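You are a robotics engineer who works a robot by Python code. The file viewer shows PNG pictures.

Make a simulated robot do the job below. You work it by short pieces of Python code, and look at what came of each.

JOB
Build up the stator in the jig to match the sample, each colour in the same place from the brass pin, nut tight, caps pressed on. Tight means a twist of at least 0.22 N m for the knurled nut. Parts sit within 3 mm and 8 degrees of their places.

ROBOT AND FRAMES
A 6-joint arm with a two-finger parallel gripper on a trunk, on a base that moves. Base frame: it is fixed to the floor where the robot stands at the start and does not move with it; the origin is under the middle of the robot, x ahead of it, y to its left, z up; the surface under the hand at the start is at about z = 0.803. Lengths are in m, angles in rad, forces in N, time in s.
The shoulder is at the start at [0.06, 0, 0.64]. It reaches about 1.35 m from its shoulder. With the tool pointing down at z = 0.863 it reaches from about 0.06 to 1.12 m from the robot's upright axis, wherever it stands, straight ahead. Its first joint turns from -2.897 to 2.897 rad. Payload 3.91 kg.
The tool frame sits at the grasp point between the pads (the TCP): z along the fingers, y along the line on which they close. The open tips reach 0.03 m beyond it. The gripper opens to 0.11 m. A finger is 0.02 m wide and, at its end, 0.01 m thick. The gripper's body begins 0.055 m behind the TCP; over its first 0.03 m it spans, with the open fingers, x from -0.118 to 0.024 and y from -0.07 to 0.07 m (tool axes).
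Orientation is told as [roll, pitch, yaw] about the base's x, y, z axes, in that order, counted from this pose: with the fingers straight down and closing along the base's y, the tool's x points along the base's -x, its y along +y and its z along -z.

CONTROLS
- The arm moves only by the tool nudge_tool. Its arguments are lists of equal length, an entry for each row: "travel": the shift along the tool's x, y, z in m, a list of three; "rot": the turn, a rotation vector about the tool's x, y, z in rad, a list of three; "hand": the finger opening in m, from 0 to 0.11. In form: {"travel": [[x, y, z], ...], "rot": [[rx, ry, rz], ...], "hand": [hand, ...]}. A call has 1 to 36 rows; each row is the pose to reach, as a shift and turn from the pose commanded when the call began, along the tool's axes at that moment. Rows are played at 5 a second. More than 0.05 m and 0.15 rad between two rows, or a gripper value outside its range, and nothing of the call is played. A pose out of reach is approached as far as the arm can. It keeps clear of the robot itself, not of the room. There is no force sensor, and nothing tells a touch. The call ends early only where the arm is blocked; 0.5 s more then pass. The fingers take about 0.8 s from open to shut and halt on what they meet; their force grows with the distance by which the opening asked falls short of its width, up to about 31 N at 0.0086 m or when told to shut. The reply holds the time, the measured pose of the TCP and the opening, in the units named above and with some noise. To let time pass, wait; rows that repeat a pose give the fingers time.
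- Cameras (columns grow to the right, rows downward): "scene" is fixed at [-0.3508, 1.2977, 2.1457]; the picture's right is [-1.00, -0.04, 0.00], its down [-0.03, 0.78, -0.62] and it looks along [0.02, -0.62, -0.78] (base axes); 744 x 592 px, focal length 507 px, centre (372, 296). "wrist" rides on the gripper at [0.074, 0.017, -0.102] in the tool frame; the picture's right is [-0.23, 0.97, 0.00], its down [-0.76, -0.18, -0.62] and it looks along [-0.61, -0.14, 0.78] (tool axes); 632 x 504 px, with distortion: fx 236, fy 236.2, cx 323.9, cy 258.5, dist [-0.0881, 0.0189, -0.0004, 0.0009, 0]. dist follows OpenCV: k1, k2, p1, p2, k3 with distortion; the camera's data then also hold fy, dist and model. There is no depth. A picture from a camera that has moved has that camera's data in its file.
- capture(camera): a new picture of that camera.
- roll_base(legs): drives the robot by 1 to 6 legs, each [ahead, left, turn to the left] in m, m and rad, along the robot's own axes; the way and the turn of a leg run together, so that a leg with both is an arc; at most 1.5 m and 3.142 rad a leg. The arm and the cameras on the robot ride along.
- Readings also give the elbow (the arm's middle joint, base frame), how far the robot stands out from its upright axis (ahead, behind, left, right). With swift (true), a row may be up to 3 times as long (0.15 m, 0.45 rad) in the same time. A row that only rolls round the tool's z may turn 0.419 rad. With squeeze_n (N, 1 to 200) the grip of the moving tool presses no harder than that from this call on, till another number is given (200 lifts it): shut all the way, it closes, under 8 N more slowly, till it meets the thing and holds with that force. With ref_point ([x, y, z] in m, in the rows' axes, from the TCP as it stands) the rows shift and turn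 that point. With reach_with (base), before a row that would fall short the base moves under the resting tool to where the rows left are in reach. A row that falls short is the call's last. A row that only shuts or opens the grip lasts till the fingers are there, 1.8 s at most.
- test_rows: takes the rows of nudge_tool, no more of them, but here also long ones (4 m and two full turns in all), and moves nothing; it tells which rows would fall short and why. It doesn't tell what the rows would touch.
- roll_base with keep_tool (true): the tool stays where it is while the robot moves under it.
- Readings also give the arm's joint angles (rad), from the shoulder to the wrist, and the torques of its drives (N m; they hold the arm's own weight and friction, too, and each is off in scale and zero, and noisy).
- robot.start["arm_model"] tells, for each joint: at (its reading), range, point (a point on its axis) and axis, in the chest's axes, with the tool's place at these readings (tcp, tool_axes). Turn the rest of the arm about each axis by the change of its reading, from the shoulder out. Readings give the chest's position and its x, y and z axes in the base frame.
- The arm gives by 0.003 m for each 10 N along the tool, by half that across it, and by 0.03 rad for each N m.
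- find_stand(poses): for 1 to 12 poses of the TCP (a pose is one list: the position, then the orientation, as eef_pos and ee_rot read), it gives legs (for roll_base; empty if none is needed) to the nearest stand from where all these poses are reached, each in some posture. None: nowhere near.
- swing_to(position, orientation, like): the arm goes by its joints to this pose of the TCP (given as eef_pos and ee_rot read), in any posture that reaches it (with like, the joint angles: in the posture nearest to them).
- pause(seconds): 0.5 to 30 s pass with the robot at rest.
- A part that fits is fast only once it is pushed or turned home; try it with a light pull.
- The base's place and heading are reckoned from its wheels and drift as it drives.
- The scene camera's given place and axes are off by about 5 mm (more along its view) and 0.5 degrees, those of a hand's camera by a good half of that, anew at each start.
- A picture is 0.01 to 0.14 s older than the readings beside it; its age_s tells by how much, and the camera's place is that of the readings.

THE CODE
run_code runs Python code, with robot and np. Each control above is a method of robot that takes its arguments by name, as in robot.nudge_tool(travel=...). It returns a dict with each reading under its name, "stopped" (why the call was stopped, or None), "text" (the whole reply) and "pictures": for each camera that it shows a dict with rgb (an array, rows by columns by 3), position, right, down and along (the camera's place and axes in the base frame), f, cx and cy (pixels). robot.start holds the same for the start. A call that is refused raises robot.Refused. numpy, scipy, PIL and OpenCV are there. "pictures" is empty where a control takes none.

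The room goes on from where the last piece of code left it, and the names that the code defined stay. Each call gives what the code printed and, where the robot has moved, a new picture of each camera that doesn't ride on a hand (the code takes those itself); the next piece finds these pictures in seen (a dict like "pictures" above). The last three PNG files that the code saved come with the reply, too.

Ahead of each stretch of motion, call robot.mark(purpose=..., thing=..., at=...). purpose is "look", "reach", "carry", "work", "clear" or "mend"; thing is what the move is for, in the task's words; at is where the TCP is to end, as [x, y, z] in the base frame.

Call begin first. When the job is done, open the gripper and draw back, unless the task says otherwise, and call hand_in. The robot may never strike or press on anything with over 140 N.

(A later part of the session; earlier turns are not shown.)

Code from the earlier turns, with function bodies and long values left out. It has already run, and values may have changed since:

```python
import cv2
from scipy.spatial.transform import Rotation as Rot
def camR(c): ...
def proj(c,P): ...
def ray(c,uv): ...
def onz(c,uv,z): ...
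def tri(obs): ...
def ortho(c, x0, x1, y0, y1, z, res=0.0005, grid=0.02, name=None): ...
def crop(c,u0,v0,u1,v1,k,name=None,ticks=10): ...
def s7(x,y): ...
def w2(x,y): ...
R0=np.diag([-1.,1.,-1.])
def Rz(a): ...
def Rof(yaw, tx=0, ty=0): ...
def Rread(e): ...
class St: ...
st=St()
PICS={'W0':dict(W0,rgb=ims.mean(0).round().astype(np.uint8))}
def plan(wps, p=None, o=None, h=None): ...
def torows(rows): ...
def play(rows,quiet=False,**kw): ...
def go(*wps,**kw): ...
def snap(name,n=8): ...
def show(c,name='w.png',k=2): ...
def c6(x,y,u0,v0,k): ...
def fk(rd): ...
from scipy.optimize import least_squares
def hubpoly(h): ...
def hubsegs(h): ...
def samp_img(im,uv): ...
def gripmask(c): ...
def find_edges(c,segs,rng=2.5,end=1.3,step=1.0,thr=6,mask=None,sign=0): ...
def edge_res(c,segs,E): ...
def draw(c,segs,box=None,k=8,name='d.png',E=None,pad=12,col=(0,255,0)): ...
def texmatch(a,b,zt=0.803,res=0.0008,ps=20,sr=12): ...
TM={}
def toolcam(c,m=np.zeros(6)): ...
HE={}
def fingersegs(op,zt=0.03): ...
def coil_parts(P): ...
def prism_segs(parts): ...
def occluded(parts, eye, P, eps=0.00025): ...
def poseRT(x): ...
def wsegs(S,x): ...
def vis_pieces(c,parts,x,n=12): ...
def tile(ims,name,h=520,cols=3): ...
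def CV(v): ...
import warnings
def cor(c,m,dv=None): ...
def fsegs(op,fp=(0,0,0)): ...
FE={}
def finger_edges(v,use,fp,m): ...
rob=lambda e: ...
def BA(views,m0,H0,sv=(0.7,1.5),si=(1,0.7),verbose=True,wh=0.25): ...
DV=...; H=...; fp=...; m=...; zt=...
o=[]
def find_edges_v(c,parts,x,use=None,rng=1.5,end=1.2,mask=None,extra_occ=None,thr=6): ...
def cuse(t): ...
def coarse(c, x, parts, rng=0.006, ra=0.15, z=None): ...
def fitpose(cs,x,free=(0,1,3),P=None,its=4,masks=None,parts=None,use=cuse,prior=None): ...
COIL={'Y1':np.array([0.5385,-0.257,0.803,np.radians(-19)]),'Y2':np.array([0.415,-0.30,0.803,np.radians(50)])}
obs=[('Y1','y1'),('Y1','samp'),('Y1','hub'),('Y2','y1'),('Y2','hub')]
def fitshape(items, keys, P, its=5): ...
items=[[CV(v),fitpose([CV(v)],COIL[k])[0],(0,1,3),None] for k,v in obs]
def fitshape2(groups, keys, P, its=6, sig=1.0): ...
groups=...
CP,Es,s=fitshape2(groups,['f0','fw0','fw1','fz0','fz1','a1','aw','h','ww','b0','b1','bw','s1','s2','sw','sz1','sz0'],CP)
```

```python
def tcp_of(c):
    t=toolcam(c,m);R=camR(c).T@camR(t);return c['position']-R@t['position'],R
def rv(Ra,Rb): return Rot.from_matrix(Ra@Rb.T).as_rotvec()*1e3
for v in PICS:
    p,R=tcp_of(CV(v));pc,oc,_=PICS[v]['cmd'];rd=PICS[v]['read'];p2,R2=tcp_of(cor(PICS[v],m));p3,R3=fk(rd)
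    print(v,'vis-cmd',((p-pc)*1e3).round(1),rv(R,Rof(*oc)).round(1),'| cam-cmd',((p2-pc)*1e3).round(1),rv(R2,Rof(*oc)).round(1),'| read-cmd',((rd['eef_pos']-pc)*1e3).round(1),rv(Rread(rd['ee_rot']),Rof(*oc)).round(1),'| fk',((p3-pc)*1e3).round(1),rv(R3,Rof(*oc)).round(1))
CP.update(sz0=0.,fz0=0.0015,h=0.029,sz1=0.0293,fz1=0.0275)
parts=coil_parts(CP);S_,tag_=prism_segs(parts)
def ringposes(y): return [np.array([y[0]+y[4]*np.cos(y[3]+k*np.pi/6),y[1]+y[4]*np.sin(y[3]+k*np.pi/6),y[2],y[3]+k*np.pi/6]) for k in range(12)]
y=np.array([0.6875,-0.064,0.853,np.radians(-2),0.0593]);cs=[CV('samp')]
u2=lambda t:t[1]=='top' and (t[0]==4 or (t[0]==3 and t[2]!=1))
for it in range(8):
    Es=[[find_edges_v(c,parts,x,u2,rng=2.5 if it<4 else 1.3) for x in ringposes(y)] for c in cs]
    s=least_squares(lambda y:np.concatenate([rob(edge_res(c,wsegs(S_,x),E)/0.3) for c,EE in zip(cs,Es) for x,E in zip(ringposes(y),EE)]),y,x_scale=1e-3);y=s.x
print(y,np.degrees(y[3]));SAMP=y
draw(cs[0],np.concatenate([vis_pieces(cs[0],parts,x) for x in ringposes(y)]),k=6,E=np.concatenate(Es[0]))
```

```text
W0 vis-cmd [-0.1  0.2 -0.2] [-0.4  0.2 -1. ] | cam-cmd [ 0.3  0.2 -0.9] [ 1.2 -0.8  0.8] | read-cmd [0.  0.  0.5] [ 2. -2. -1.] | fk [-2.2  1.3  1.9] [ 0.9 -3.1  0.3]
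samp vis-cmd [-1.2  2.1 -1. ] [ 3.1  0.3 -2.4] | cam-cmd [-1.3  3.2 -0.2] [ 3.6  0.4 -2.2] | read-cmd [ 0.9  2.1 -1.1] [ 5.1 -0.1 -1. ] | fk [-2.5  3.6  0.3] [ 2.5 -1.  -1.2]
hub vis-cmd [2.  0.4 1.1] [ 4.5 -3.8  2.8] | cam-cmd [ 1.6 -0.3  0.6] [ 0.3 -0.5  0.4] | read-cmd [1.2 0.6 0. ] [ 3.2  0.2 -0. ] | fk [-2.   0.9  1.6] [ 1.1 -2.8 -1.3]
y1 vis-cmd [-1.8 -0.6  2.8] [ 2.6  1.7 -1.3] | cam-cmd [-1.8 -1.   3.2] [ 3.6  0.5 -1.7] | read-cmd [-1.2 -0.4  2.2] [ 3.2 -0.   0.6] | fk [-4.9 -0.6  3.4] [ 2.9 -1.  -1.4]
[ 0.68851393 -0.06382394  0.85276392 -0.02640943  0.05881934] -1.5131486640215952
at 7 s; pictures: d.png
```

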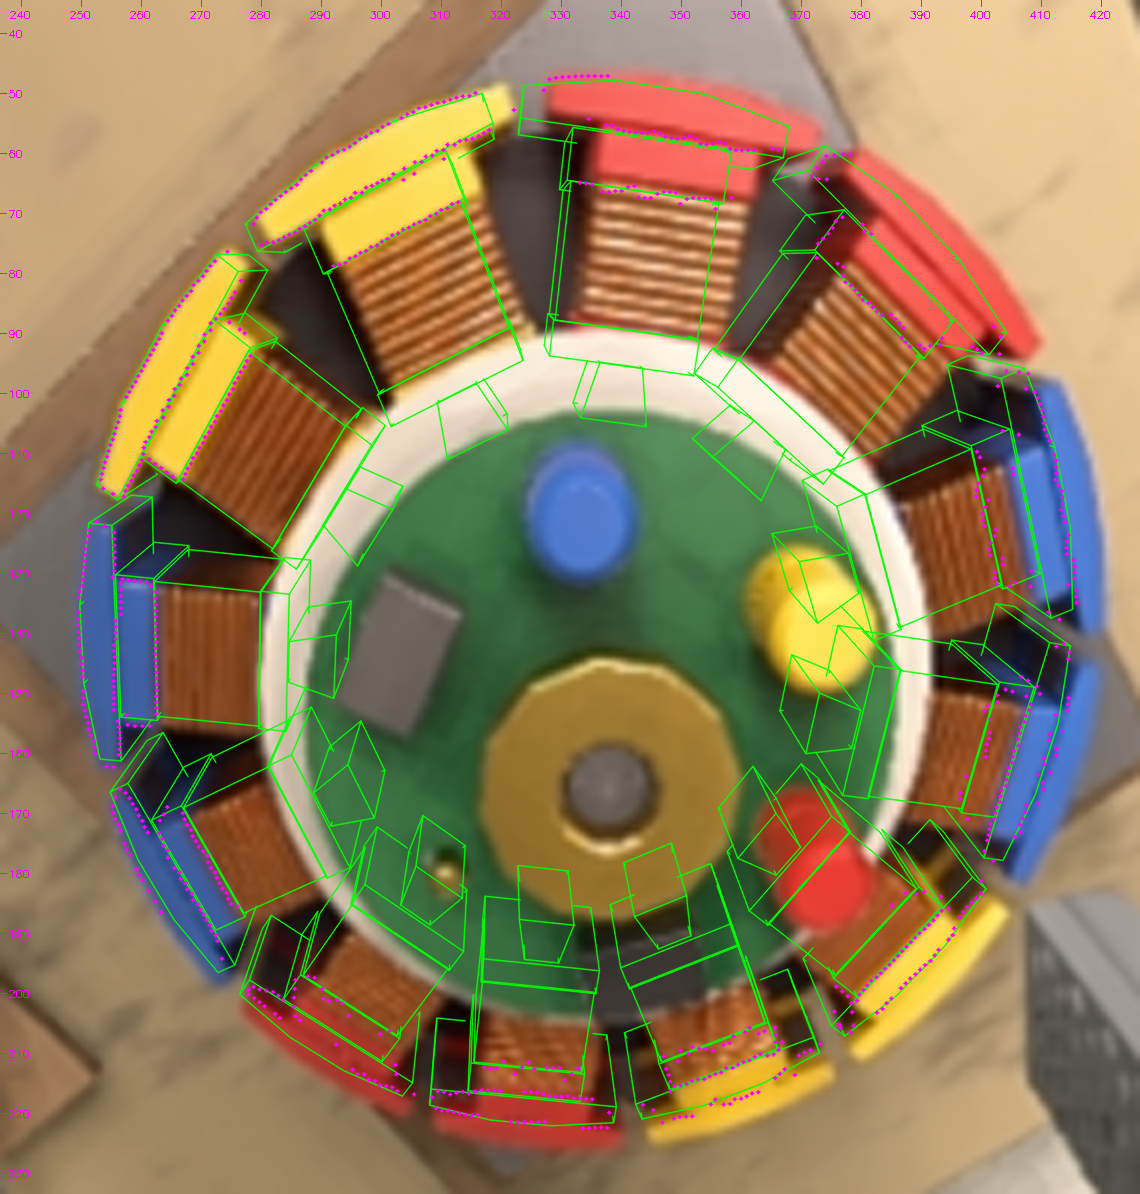

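```python
y=np.array([0.6895,-0.0618,0.8565,np.radians(-1.5),0.0590])
for it in range(8):
    Es=[[find_edges_v(c,parts,x,u2,rng=2. if it<4 else 1.3) for x in ringposes(y)] for c in cs]
    s=least_squares(lambda y:np.concatenate([rob(edge_res(c,wsegs(S_,x),E)/0.3) for c,EE in zip(cs,Es) for x,E in zip(ringposes(y),EE)]),y,x_scale=1e-3);y=s.x
print(y,np.degrees(y[3]),np.median(abs(s.fun)));SAMP=y
tile([draw(c_,np.concatenate([vis_pieces(c_,parts,x) for x in ringposes(y)]),k=6,name=None,box=b) for c_,b in((cs[0],[240,35,435,240]),(CV('W0'),[360,140,480,250]),(CV('y1'),[515,170,632,350]))],'d.png',h=640)
xc=fitpose([CV('y1')],[0.5362,-0.2566,0.8033,-0.3333])[0];print(xc)
e=np.array([np.cos(xc[3]),np.sin(xc[3]),0]);tgt=xc[:3]-0.0015*e;tgt[2]=0.8033+0.029-0.012+0.03
robot.mark(purpose='reach',thing='yellow coil',at=tgt.round(4).tolist())
r=go(dict(p=tgt+[0.0005,0,0.008],yaw=xc[3],h=0.036,v=0.02),dict(p=tgt+[0.0005,0,0],h=0.033,n=2),dict(n=1))
c=snap('y1b',8);p,R=tcp_of(cor(c,m));print('cam-cmd',((p-st.p)*1e3).round(1),rv(R,Rof(*st.o)).round(1))
x2,Es,q=fitpose([cor(c,m)],xc,free=(0,1,2,3));print(x2,q,'coil in tool',((R.T@(x2[:3]-p))*1e3).round(1))
draw(cor(c,m),vis_pieces(cor(c,m),parts,x2),k=10,name='c0.png',pad=25);
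```

```text
[ 0.69020905 -0.06211605  0.85815529 -0.03986772  0.06005064] -2.284252354389068 0.6185631634081772
[ 0.53619811 -0.25665371  0.8033     -0.33102219]
t 7.9 cmd [ 0.5353 -0.2562  0.8503] [-0.331  0.     0.   ] err mm [0.3 0.4 2.6] rot [-0.003  0.002 -0.001] open 0.0334 q7 -0.161 stopped None
cam-cmd [-0.6 -0.   2.9] [-4.7  2.5  0.3]
[ 0.53620833 -0.25824363  0.80183555 -0.32819893] (478, 0.38) coil in tool [-2.1 -1.2 51.4]
at 8 s; pictures: scene, d.png, c0.png
```

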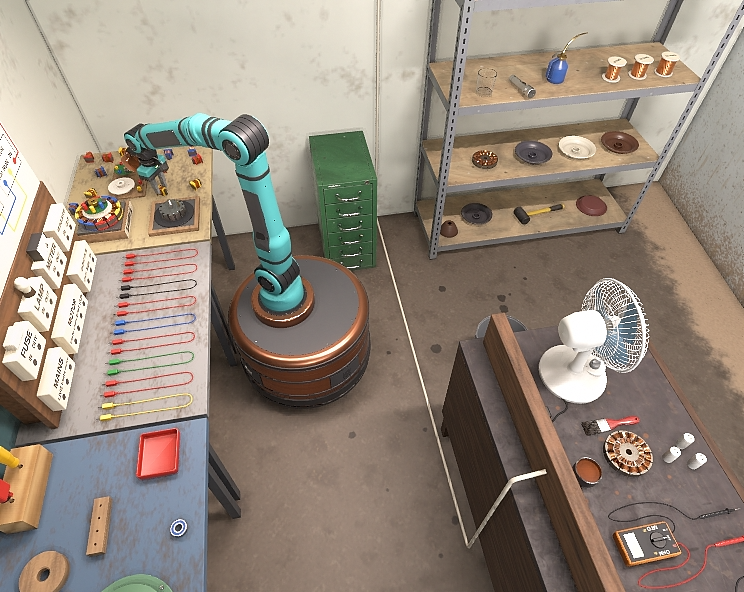

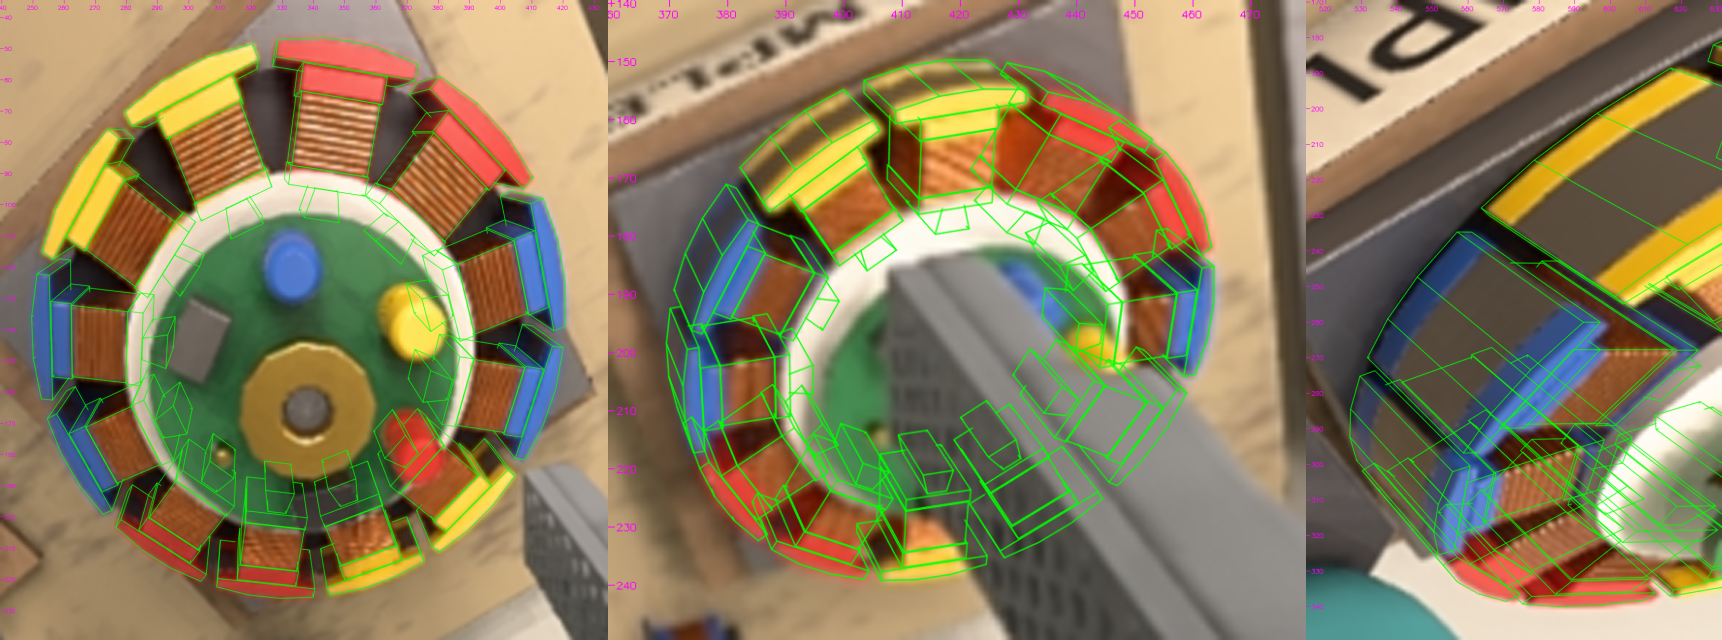

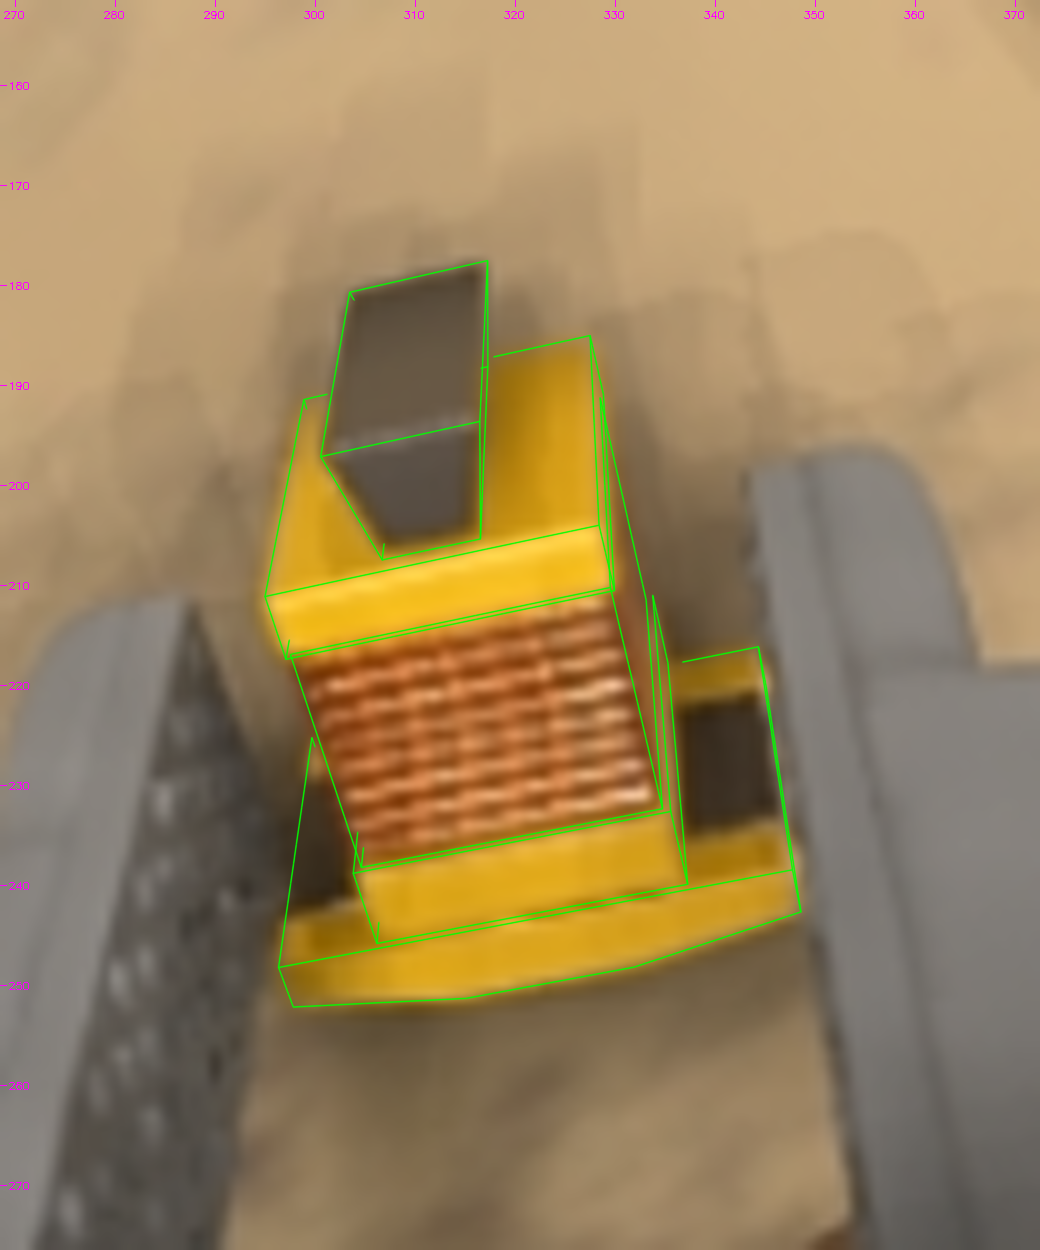

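```python
def locate(v,refs,sv=(1.5,4),verbose=True):
    c=PICS[v];Ms=[(CV(a),texmatch(CV(a),cor(c,m))) for a in refs];Ms=[(a,M) for a,M in Ms if len(M)]
    Ps=np.concatenate([onz(a,M[:,:2],zt) for a,M in Ms]);U=np.concatenate([M[:,2:4] for a,M in Ms])
    f=lambda d:np.r_[rob((onz(cor(c,m,d),U,zt)-Ps)[:,:2].ravel()/0.0003),d[:3]/sv[0],d[3:]/sv[1]]
    s=least_squares(f,np.zeros(6));DV[v]=s.x
    if verbose: print(v,'n',len(U),'dv',s.x.round(2),'+-',np.sqrt(np.diag(np.linalg.inv(s.jac.T@s.jac))).round(2),'res',(np.median(abs(s.fun))*0.3*1.48).round(3))
    return s.x
locate('y1b',['y1','W0','hub'])
p,R=tcp_of(CV('y1b'));print('vis-cmd',((p-st.p)*1e3).round(1),rv(R,Rof(*st.o)).round(1))
x2,Es,q=fitpose([CV('y1b')],xc,free=(0,1,2,3));print(x2,q,'coil in tool',((R.T@(x2[:3]-p))*1e3).round(1))
for l in st.log: print(l[3]['joint angles'],l[3]['joint torques'])
print(PICS['y1b']['age_s'],PICS['y1']['age_s'],PICS['hub']['age_s'])
```

```text
y1b n 211 dv [ 0.46  1.56  1.53  0.95  2.03 -1.8 ] +- [0.17 0.08 0.08 0.34 0.89 0.3 ] res 0.041
vis-cmd [-0.4  1.5  4.3] [-3.7  4.5 -1.5]
[ 0.53631482 -0.25667529  0.80320702 -0.32978342] (478, 0.38) coil in tool [-2.2 -1.2 51.4]
[0.129, 0.079, 0.0, 1.597, 0.003, 1.464, 0.082] [1.99, -26.93, -2.17, -22.7, -0.24, -0.33, 0.16]
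[0.34, -0.239, 0.0, 2.014, 0.002, 1.365, -0.089] [2.57, -8.56, -2.48, -22.46, 0.12, -0.47, -0.05]
[0.501, -0.066, 0.0, 1.981, 0.003, 1.227, -0.169] [2.17, -17.91, -2.23, -21.72, -0.13, -0.33, 0.21]
[0.494, -0.051, 0.0, 2.03, -0.003, 1.162, -0.161] [2.9, -19.1, -2.17, -21.71, -0.11, -0.46, 0.15]
0.127 0.137 0.126
at 8 s; pictures: none, as the robot has not moved
```

```python
def state(v,refs=None):
    c=cor(PICS[v],m);p,R=tcp_of(c);print(v,'cam-cmd',((p-st.p)*1e3).round(1),rv(R,Rof(*st.o)).round(1))
    if refs:
        locate(v,refs);p,R=tcp_of(CV(v));print(v,'vis-cmd',((p-st.p)*1e3).round(1),rv(R,Rof(*st.o)).round(1))
    return p,R
def inhand(v,x0=None,free=(0,1,2,3,4,5),parts_=None):
    # pose of the coil in a frame that rides with the tool: x outward (= -tool x), y, z up, origin TCP
    t=toolcam(PICS[v],m);c=dict(t);c.update(position=R0@t['position'],right=R0@t['right'],down=R0@t['down'],along=R0@t['along'])
    x0=np.array([0.0015,0,-0.047,0,0,0]) if x0 is None else x0
    x=np.r_[coarse(c,x0[:4],parts,rng=0.004,ra=0.0),0,0]
    x,Es,q=fitpose([c],x,free=free,its=5,prior=(x0,np.array([.003,.001,.003,.02,.01,.03])))
    return x,c,Es,q
r=go(dict(p=st.p+[0.0003,-0.0008,-0.003],h=0.028),dict(h=0.0))
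c=snap('y1c',16);state('y1c',['y1','W0'])
xh,ch,Es,q=inhand('y1c');print((xh*1e3).round(1),q)
draw(ch,vis_pieces(ch,parts,xh),k=10,name='c0.png',pad=25,E=Es[0]);
```

```text
t 8.5 cmd [ 0.5356 -0.257   0.8473] [-0.331  0.     0.   ] err mm [0.2 0.8 5.2] rot [-0.001 -0.003 -0.002] open 0.0204 q7 -0.164 stopped None
y1c cam-cmd [-0.5 -0.4  5.5] [-1.1 -2.5 -1. ]
y1c n 183 dv [-0.2   2.29  0.82 -0.87  0.5  -0.22] +- [0.18 0.08 0.09 0.37 0.99 0.33] res 0.041
y1c vis-cmd [-0.8  1.8  6.3] [-2.  -2.  -1.2]
[  2.2   0.2 -51.   -4.5   2.8  11.4] (361, 0.45)
at 9 s; pictures: scene, c0.png
```

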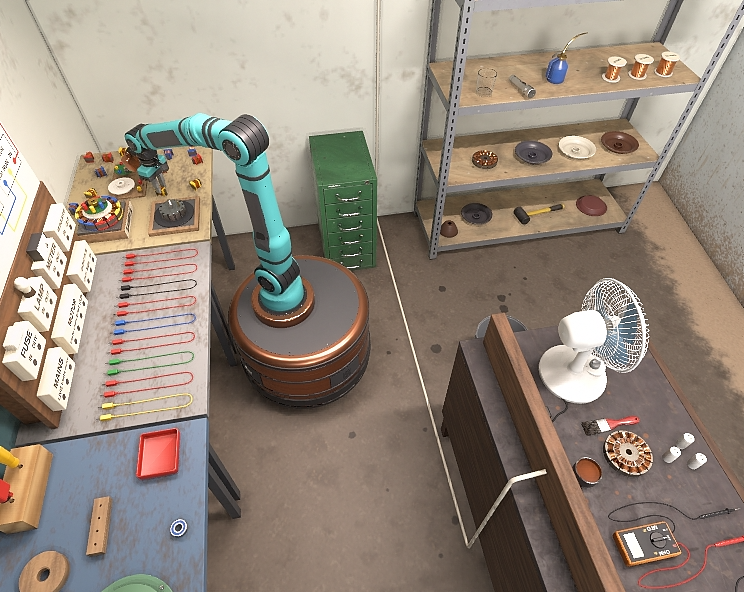

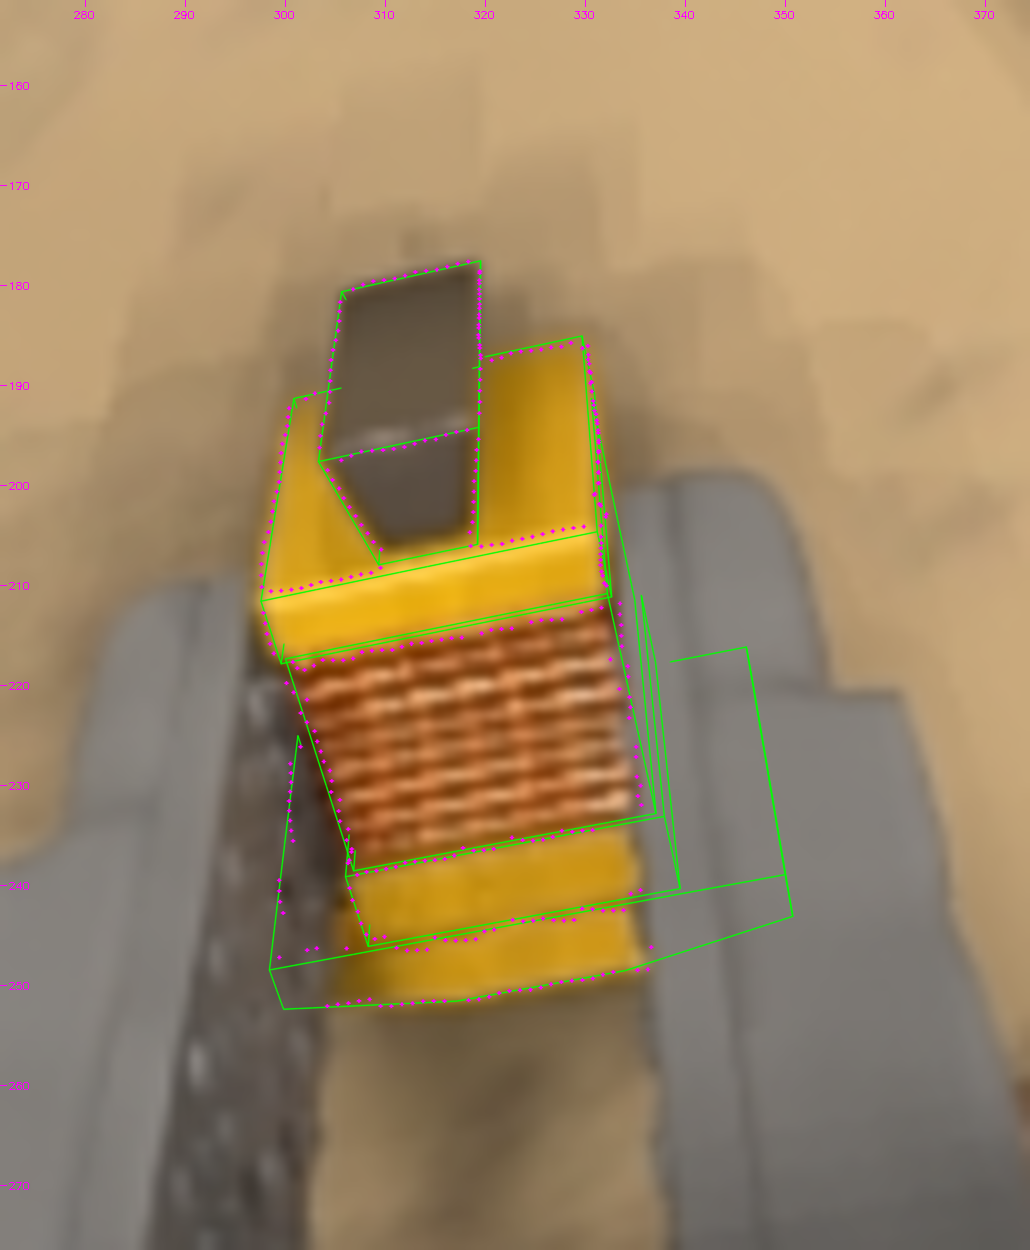

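```python
def slot_ang(k): return H[3]+k*np.pi/6      # k=-6..5
R_SEAT=0.0595
def hover(k,xh,dz=0.006):
    a=slot_ang(k);e=np.array([np.cos(a),np.sin(a),0]);t=np.array([-e[1],e[0],0])
    p=np.array([H[0],H[1],H[2]+dz-xh[2]])+(R_SEAT-xh[0])*e-xh[1]*t
    return p,a-xh[3]
k=-2;p,a=hover(k,xh)
robot.mark(purpose='carry',thing='yellow coil',at=(p-[0,0,0.034]).round(4).tolist())
r=go(dict(p=st.p+[0,0,0.02],v=0.012),dict(p=[0.51,-0.222,0.915],yaw=-0.7),dict(p=p+[0,0,0.003],yaw=a,v=0.03),dict(p=p),dict(n=2))
c=snap('i1a',16);state('i1a');show(c)
```

```text
t 11.5 cmd [ 0.4747 -0.1743  0.9115] [-1.084  0.     0.   ] err mm [-0.7  0.2  0.1] rot [-0.004 -0.001 -0.   ] open 0.0204 q7 0.688 stopped None
i1a cam-cmd [-0.   0.6  2.1] [-3.1 -1.5  0.7]
at 12 s; pictures: scene, w.png
```

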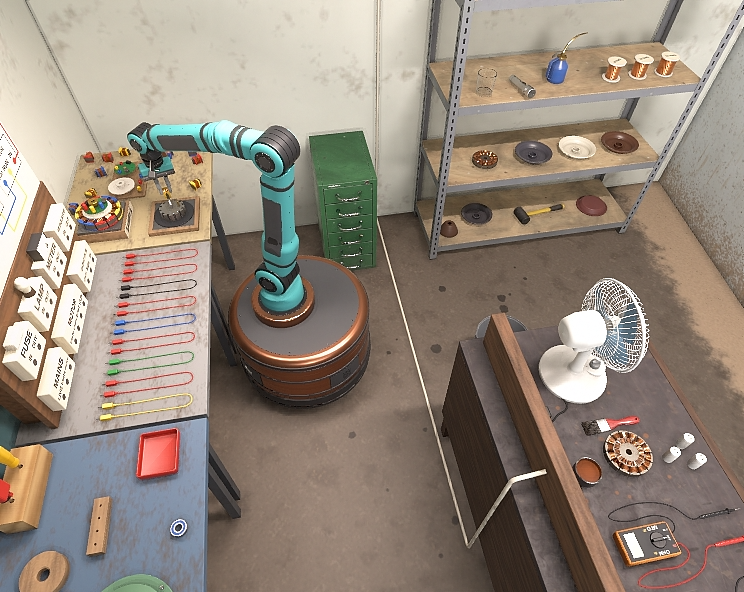

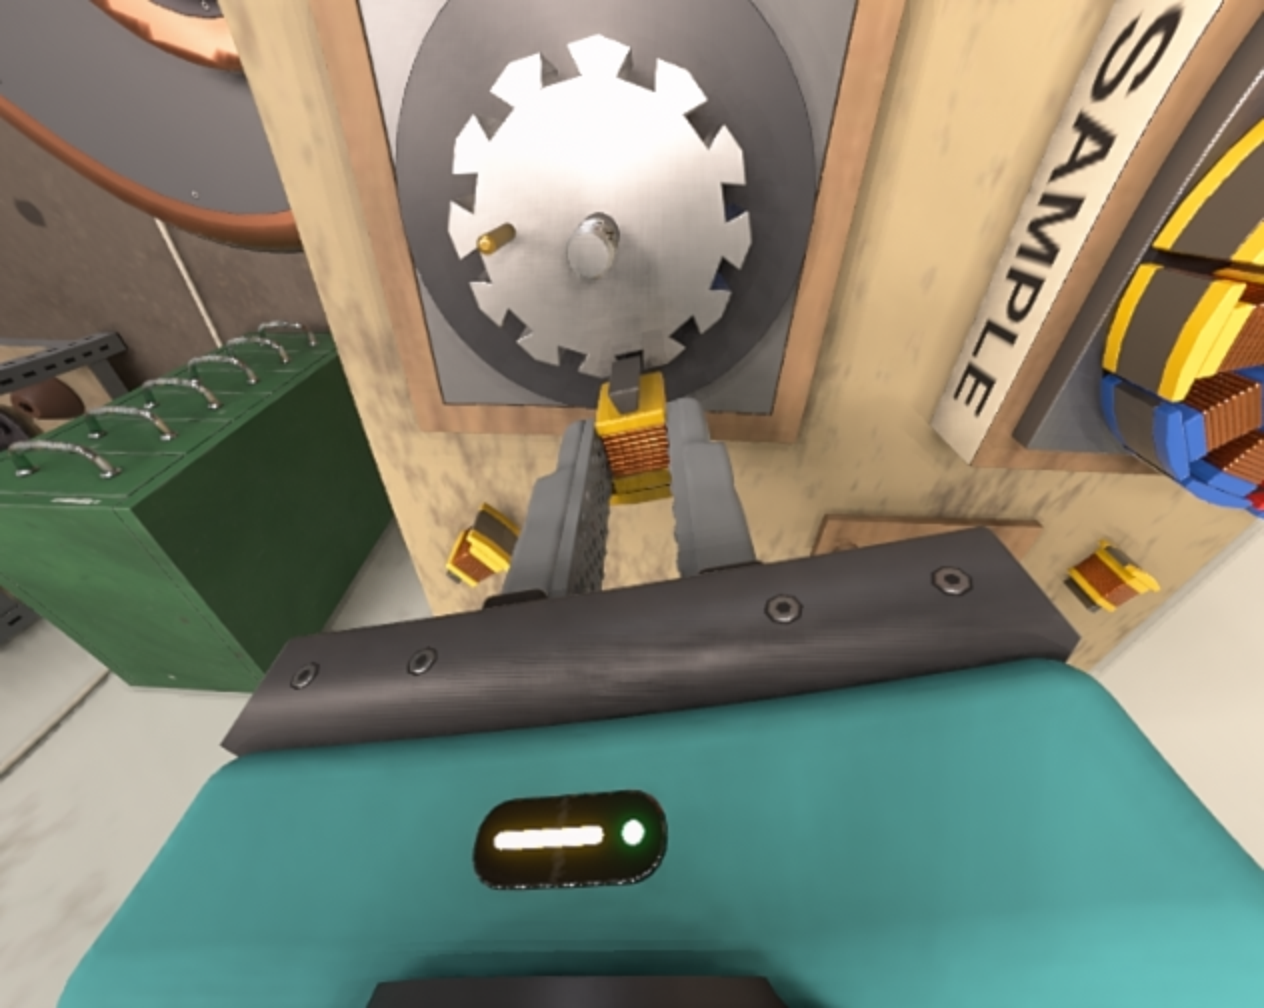

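```python
def hub_edges(v,c,h,xcoil=None,its=3,free=(0,1,2,3),others=()):
    mk=gripmask(c)
    polys=[]
    for x in ([xcoil] if xcoil is not None else [])+list(others):
        for pl,z0,z1 in parts:
            Q=wsegs(np.array([[*q,z] for q in pl for z in(z0,z1)]),x);polys.append(cv2.convexHull(proj(c,Q).round().astype(np.int32)))
    oc=np.zeros_like(mk)
    for q in polys: cv2.fillConvexPoly(oc,q,1)
    # stud and pin
    pa=h[3]+np.radians(195)
    for (px,py),rad,ht in(((h[0],h[1]),0.006,0.032),((h[0]+0.028*np.cos(pa),h[1]+0.028*np.sin(pa)),0.003,0.024)):
        Q=np.array([[px+rad*np.cos(t),py+rad*np.sin(t),h[2]+z] for t in np.arange(0,6.28,0.5) for z in(0,ht)]);cv2.fillConvexPoly(oc,cv2.convexHull(proj(c,Q).round().astype(np.int32)),1)
    mk=mk*(1-cv2.dilate(oc,np.ones((5,5),np.uint8)))
    h=h.copy();free=list(free)
    for it in range(its):
        E=find_edges(c,hubsegs(h),mask=mk,rng=3 if it==0 else 1.5,end=1.5)
        def f(y):
            z=h.copy();z[free]+=y*np.array([1e-3,1e-3,1e-3,.02])[free];return rob(edge_res(c,hubsegs(z),E)/0.25)
        s=least_squares(f,np.zeros(len(free)));h[free]+=s.x*np.array([1e-3,1e-3,1e-3,.02])[free]
    return h,E,(len(E),round(float(np.median(abs(s.fun))*0.25*1.48),2))
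def to_world(xh,p,R):
    Rw=R@R0;Rc,T=poseRT(xh);Rt=Rw@Rc;yaw=np.arctan2(Rt[1,0],Rt[0,0]);t=Rot.from_matrix(Rz(-yaw)@Rt).as_rotvec()
    return np.r_[p+Rw@T,yaw+t[2],t[0],t[1]]
c=cor(PICS['i1a'],m);p,R=tcp_of(c)
h1,E,q=hub_edges('i1a',c,H,to_world(xh,p,R));print(h1,q);HE['i1a']=E
for a in('W0','hub','y1'):
    for b in('i1a','y1b'):
        TM[a,b]=texmatch(CV(a),cor(PICS[b],m));print(a,b,len(TM[a,b]))
TM['samp','i1a']=texmatch(CV('samp'),cor(PICS['i1a'],m));print(len(TM['samp','i1a']))
finger_edges('y1b',[0,1,2,3,7],fp,m)
m,zt,H,fp,DV_=BA(['W0','samp','hub','y1','y1b','i1a'],m,H,sv=(1.0,2.0));DV.update(DV_);locate('y1c',['y1','W0'])
```

```text
[ 0.44959695 -0.12434722  0.85462707 -0.0397209   0.03774198  0.00539816
  0.04469639  0.00329407] (723, 0.16)
W0 i1a 10
W0 y1b 89
hub i1a 10
hub y1b 30
y1 i1a 13
y1 y1b 92
3
mount [ 1.71  1.83  0.46 -6.3   9.61  0.81  0.09 -0.8  -0.19] +- [0.23 0.37 0.59 1.75 1.61 1.08 0.48 0.31 0.46] fp [ 0.92 -0.02 -0.24]
zt 0.8024 0.97 hub [ 0.44872 -0.12402  0.85377 -0.04171  0.03772  0.0054   0.04467  0.00338] [0.54 0.47 0.95 1.95] cost 125.6 3260
  W0 [-0.61  0.03  0.85 -1.46  0.2  -1.13]
  samp [ 0.25 -1.57 -1.05 -0.32 -0.69  0.32]
  hub [-0.07 -0.36  0.23  4.7  -4.66  3.01]
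  y1 [ 0.33  0.08 -0.51 -0.61  0.78  0.64]
  y1b [ 0.58  1.06  1.28  1.36  0.66 -1.34]
  i1a [-0.49  0.77 -0.64 -1.25  3.01 -0.7 ]
{'tW0hub': 0.07, 'tW0samp': 0.08, 'thubsamp': 0.24, 'tW0y1': 0.05, 'thuby1': 0.03, 'tsampy1': 0.25, 'tW0i1a': 0.35, 'tW0y1b': 0.05, 'thubi1a': 0.28, 'thuby1b': 0.04, 'ty1i1a': 0.29, 'ty1y1b': 0.04, 'tsampi1a': 0.32, 'hhub': 0.16, 'hW0': 0.22, 'hi1a': 0.15, 'fsamp': 0.11, 'fhub': 0.12, 'fy1': 0.22, 'fy1b': 0.23}
y1c n 176 dv [ 0.05  1.83  0.62 -0.39 -0.17  0.04] +- [0.18 0.08 0.09 0.38 0.99 0.34] res 0.037
at 12 s; pictures: none, as the robot has not moved
```

```python
def fingmask(c,op,grow=3):
    t=toolcam(c,m);mk=np.ones((504,632),np.uint8)
    for s in(-1,1):
        Q=np.array([[x,s*(op/2+y),z] for x in(-0.0098,0.0098) for y,z in((0.001,0.03),(0.011,0.03),(0.001,-0.055),(0.016,-0.055))])
        cv2.fillConvexPoly(mk,cv2.convexHull((proj(t,Q)*8).round().astype(np.int32)),0,8,3)
    return cv2.erode(mk,np.ones((grow,grow),np.uint8))
def cuse(t):
    k,ty,i=t
    if k==0: return not(ty=='ver' and i in(1,2)) and not (i==1 and ty=='bot')
    if k==2: return ty=='top' and i in(0,2)
    if k==3: return not(i==1 and ty!='ver') and not (ty=='ver' and i in(1,2))
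    if k==4: return not(ty=='ver' and i in(2,3)) and not(ty=='top' and i==5)
    return True
groups=[[[CV('y1'),CV('y1b'),CV('samp'),CV('hub')],np.array([0.5363,-0.2567,zt,-0.331,0,0]),(0,1,2,3),[None,fingmask(PICS['y1b'],0.0334),None,None]],
 [[CV('y1'),CV('hub')],np.array([0.4129,-0.3019,zt,0.881,0,0]),(0,1,2,3),None]]
CP2,Es,s=fitshape2(groups,['f0','fw0','fw1','fz0','fz1','a1','aw','h','ww','b0','b1','bw','s1','s2','sw','sz1','sz0'],CP)
print({k:round(v*1e3,2) for k,v in CP2.items()})
for g in groups: print(g[1].round(4))
CP=CP2;parts=coil_parts(CP);S_,tag_=prism_segs(parts)
def handcam(v):
    t=toolcam(PICS[v],m);c=dict(t);c.update(position=R0@t['position'],right=R0@t['right'],down=R0@t['down'],along=R0@t['along']);return c
def inhand(v,x0=None,free=(0,1,2,3,4,5),search=True):
    c=handcam(v);x0=np.array([0.002,0,-0.050,0,0,0]) if x0 is None else x0
    mk=fingmask(c,PICS[v]['read']['opening'],3)
    best=None
    for dx,dz in([(0,0),(0.002,0),(-0.002,0),(0,0.003),(0,-0.003),(0.004,0),(-0.004,0)] if search else [(0,0)]):
        x,Es,q=fitpose([c],x0+[dx,0,dz,0,0,0],free=free,its=5,masks=[mk],use=cuse,prior=(x0*[1,1,1,0,0,0],np.array([.003,.001,.003,.01,.005,.02])))
        sc=(abs(edge_res(c,wsegs(S_,x),Es[0]))<0.5).sum()
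        if best is None or sc>best[0]: best=(sc,x,Es,q)
    return best[1],c,best[2],(best[0],)+best[3]
o=[]
for v in('y1c','i1a'):
    xh,ch,Es,q=inhand(v);print(v,(xh*1e3).round(2),q);o.append(draw(ch,vis_pieces(ch,parts,xh),k=10,name=None,box=[280,160,355,260],E=Es[0]))
    print('   world',to_world(xh,*tcp_of(CV(v))).round(4))
def slotrel(v,k,xh,others=(),free=(0,1,3),pr=True):
    c=CV(v);p,R=tcp_of(c);xw=to_world(xh,p,R)
    h,E,q=hub_edges(v,c,H,xw,free=(0,1,2,3),others=others)
    a=h[3]+k*np.pi/6;e=np.array([np.cos(a),np.sin(a),0]);t=np.array([-e[1],e[0],0])
    fb=wsegs(np.array([[(CP['f0']+CP['f1'])/2,0,CP['fz0']]]),xw)[0]-np.r_[h[:3]]
    rel=np.array([fb@e-(CP['f0']+CP['f1'])/2-R_SEAT,fb@t,fb[2]])
    ya=(xw[3]-a+np.pi)%(2*np.pi)-np.pi
    if pr: print(v,'hub-H',((h-H)[:4]*1e3).round(2),q,'foot: out, side, above (mm)',(rel*1e3).round(2),'yaw, tilts (mrad)',np.round(np.r_[ya,xw[4:]]*1e3,1))
    return rel,ya,e,t,h,xw,E
rel,ya,e,t,h,xw,E=slotrel('i1a',-2,xh)
c=CV('i1a');o.append(draw(c,np.concatenate([hubsegs(h),vis_pieces(c,parts,xw)]),k=10,name=None,box=[280,160,355,260]))
tile(o,'d.png',h=750)
```

```text
{'f0': -20.97, 'f1': -14.0, 'fw0': 4.73, 'fw1': 2.71, 'fz0': 0.5, 'fz1': 26.75, 'a1': -9.6, 'aw': 10.12, 'h': 28.14, 'ww': 9.86, 'b0': 6.22, 'b1': 11.96, 'bw': 10.44, 's0': 12.16, 's1': 15.5, 's2': 17.62, 'sw': 17.12, 'sz0': -0.8, 'sz1': 28.47, 'wd': 0.5}
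[ 0.5368 -0.2571  0.8036 -0.3323  0.      0.    ]
[ 0.4133 -0.3024  0.8038  0.8801  0.      0.    ]
y1c [  2.15   0.23 -50.06  -3.96  -1.09   6.91] (np.int64(212), 253, 0.27)
   world [ 0.5374 -0.2562  0.8034 -0.336  -0.0016  0.0039]
i1a [  1.79   0.46 -49.58  -2.68   4.54   2.  ] (np.int64(179), 248, 0.33)
   world [ 0.4749 -0.1746  0.8634 -1.0866  0.0012 -0.0012]
i1a hub-H [-0.01 -0.01 -0.05 -0.02] (714, 0.15) foot: out, side, above (mm) [-2.52 -0.24 10.15] yaw, tilts (mrad) [ 2.3  1.2 -1.2]
at 12 s; pictures: d.png
```

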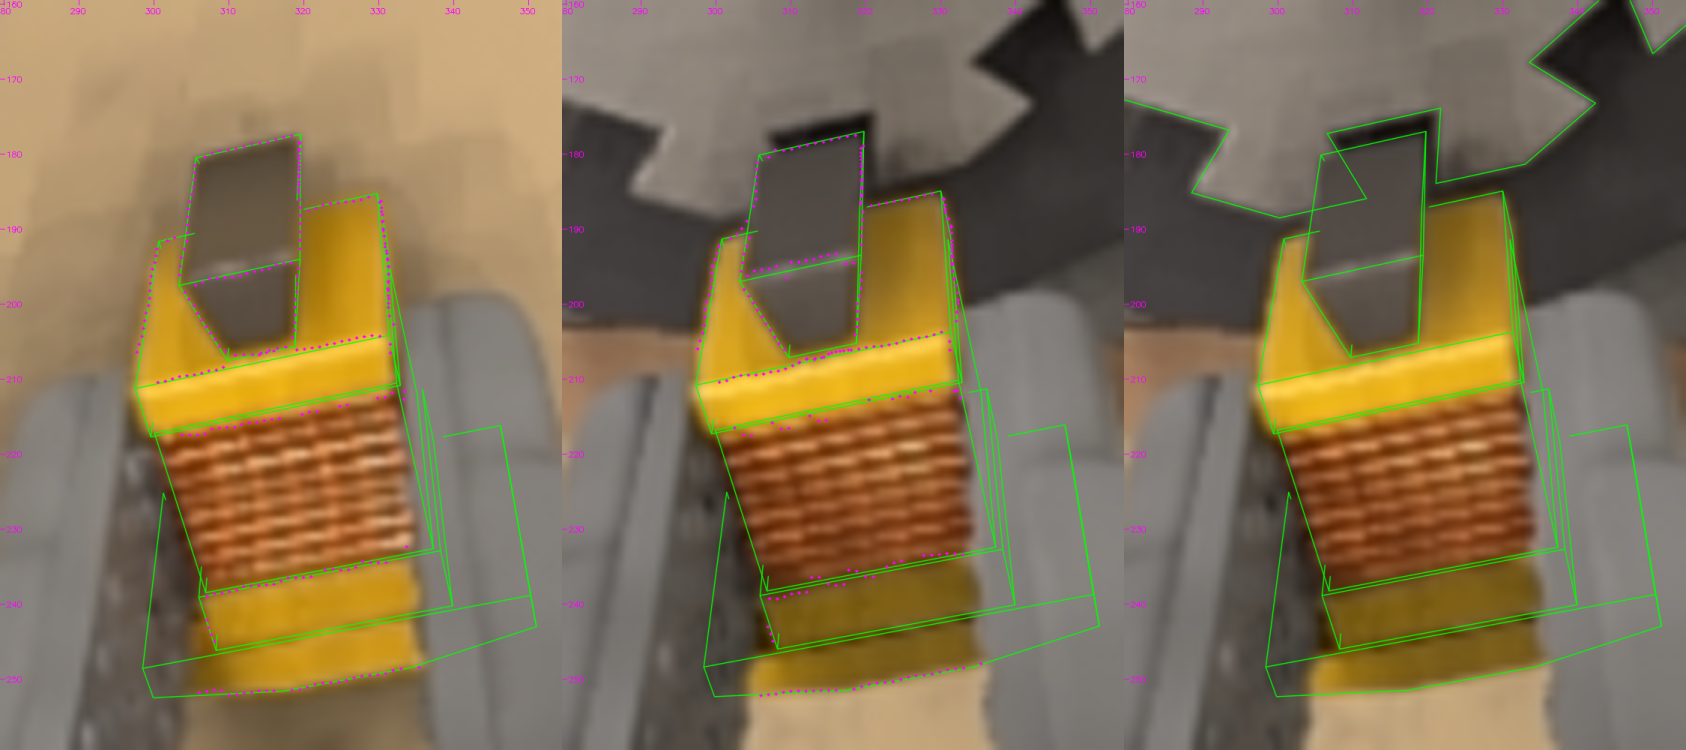

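```python
xh=np.array([0.00205,0.0003,-0.0498,-0.003,0,0.004])
rel,ya,e,t,h,xw,E=slotrel('i1a',-2,xh)
r=go(dict(p=st.p-rel[0]*e-rel[1]*t+[0,0,0.003-rel[2]],n=2),dict(n=2))
def look_slot(v,k,xh,others=(),img=True):
    c=snap(v,12);DV[v]=np.zeros(6);state(v)
    rel,ya,e,t,h,xw,E=slotrel(v,k,xh,others)
    if img:
        c=CV(v);tile([draw(c,np.concatenate([hubsegs(h),vis_pieces(c,parts,xw)]),k=10,name=None,box=[275,155,355,255]),crop(c,275,155,355,255,10)],'d.png',h=700)
    return rel,ya,e,t
rel,ya,e,t=look_slot('i1b',-2,xh)
```

```text
i1a hub-H [-0.01 -0.01 -0.05 -0.02] (716, 0.15) foot: out, side, above (mm) [-2.27 -0.4   9.95] yaw, tilts (mrad) [ 2.  -3.3  0.8]
t 12.4 cmd [ 0.4761 -0.1761  0.9045] [-1.084  0.     0.   ] err mm [-2.4 -1.2  1. ] rot [-0.003 -0.001 -0.   ] open 0.0204 q7 0.684 stopped None
i1b cam-cmd [-0.6 -1.1  2.1] [-3.4  0.5  0.4]
i1b hub-H [ 0.28 -1.12  0.52  0.3 ] (777, 0.15) foot: out, side, above (mm) [ 1.08 -0.5   3.07] yaw, tilts (mrad) [ 2.1 -2.   1.2]
at 12 s; pictures: scene, d.png
```

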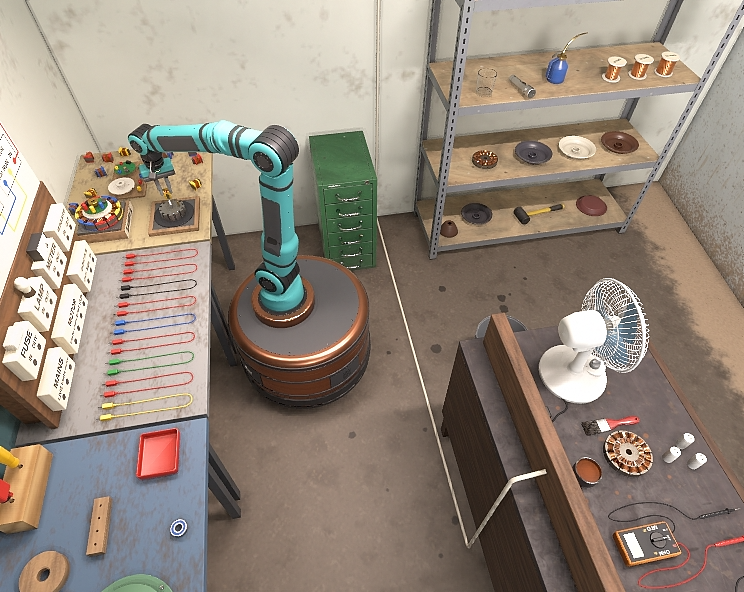

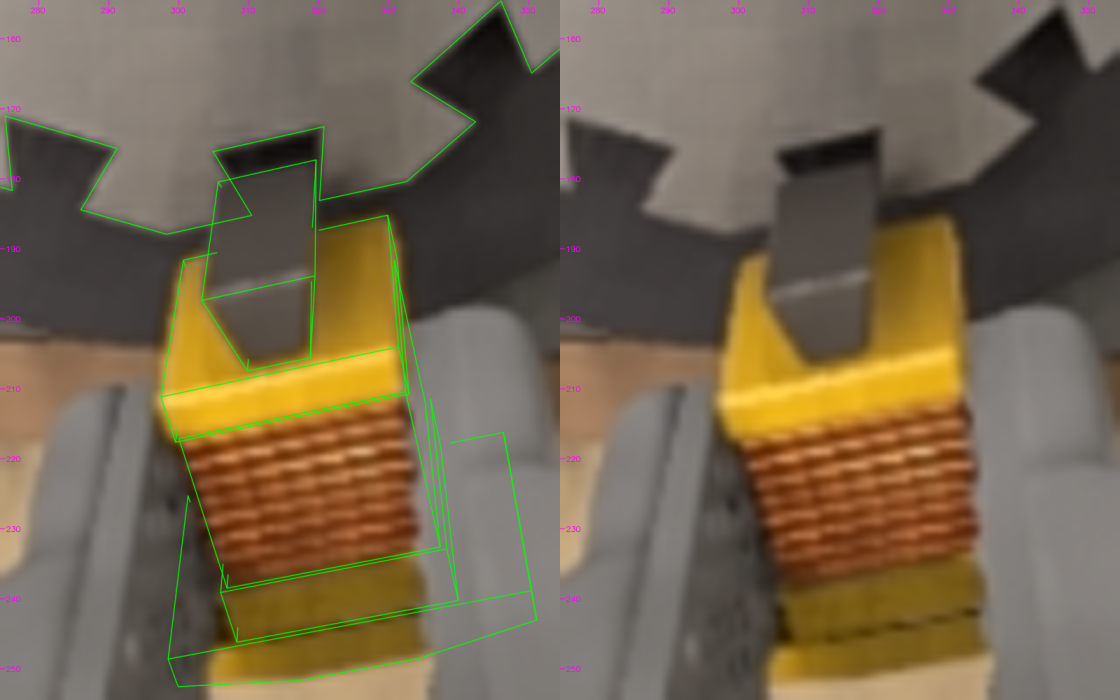

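```python
r=go(dict(p=st.p-(rel[0]-0.0001)*e-rel[1]*t+[0,0,-0.002]),dict(n=2))
rel,ya,e,t=look_slot('i1c',-2,xh)
```

```text
t 13.1 cmd [ 0.476  -0.175   0.9025] [-1.084  0.     0.   ] err mm [-1.2  0.7  1.7] rot [-0.004 -0.001 -0.   ] open 0.0204 q7 0.688 stopped None
i1c cam-cmd [-1.  -0.3  3.3] [-4.   0.4 -0.2]
i1c hub-H [ 0.05 -0.69  0.98 -0.28] (746, 0.16) foot: out, side, above (mm) [-0.3   0.03  1.76] yaw, tilts (mrad) [ 2.  -2.3  0.6]
at 13 s; pictures: scene, d.png
```

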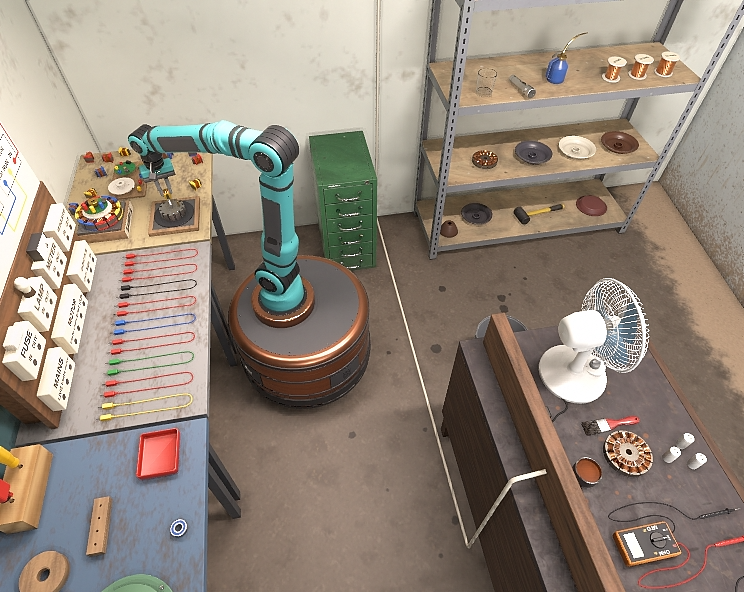

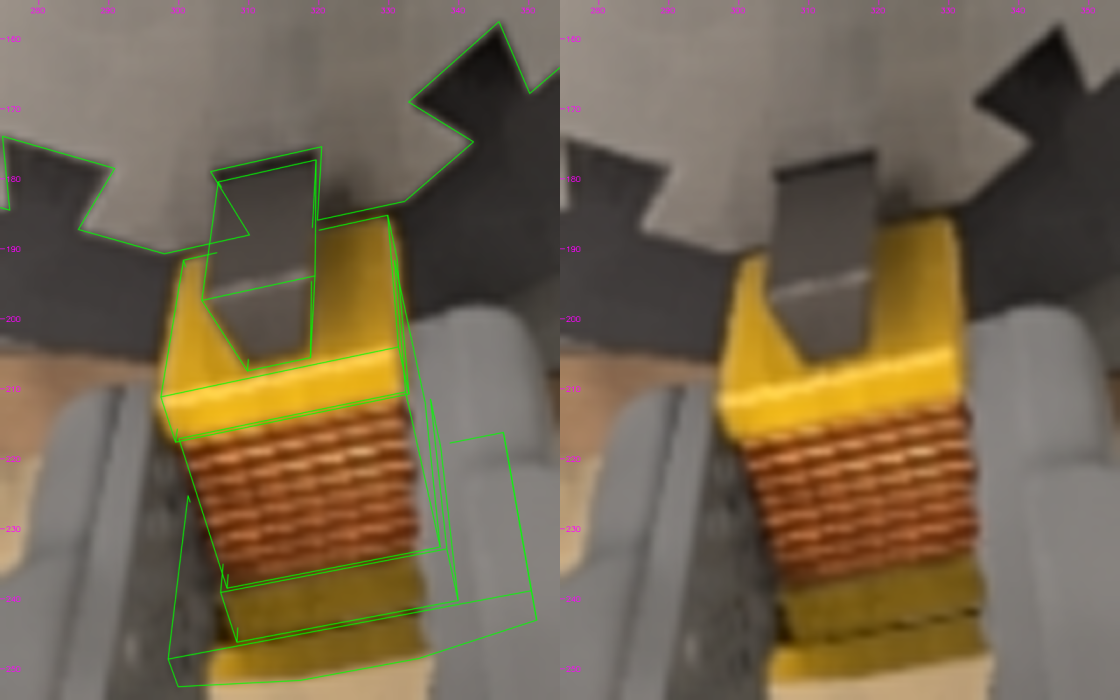

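```python
r=go(dict(p=st.p+0.0002*e+[0,0,-0.003]),dict(p=st.p+0.0002*e+[0,0,-0.009],n=2),dict(n=1))
rel,ya,e,t=look_slot('i1d',-2,xh)
x2,ch,Es,q=inhand('i1d',xh,search=False);print((x2*1e3).round(2),q,r['joint torques'])
```

```text
t 14.4 cmd [ 0.4761 -0.1752  0.8935] [-1.084  0.     0.   ] err mm [-1.4 -0.   1.3] rot [ 0.    -0.002 -0.   ] open 0.0204 q7 0.682 stopped None
i1d cam-cmd [-1.4 -1.3  3.7] [-2.  -2.7 -0.8]
i1d hub-H [-0.63 -0.86  0.02 -0.08] (789, 0.17) foot: out, side, above (mm) [ 0.76  0.05 -5.86] yaw, tilts (mrad) [1.3 1.4 1. ]
[  2.95   0.16 -50.74  -4.43   5.08 -17.34] (np.int64(141), 234, 0.43) [3.14, -8.85, -2.58, -22.61, -0.61, -0.23, 0.16]
at 14 s; pictures: scene, d.png
```

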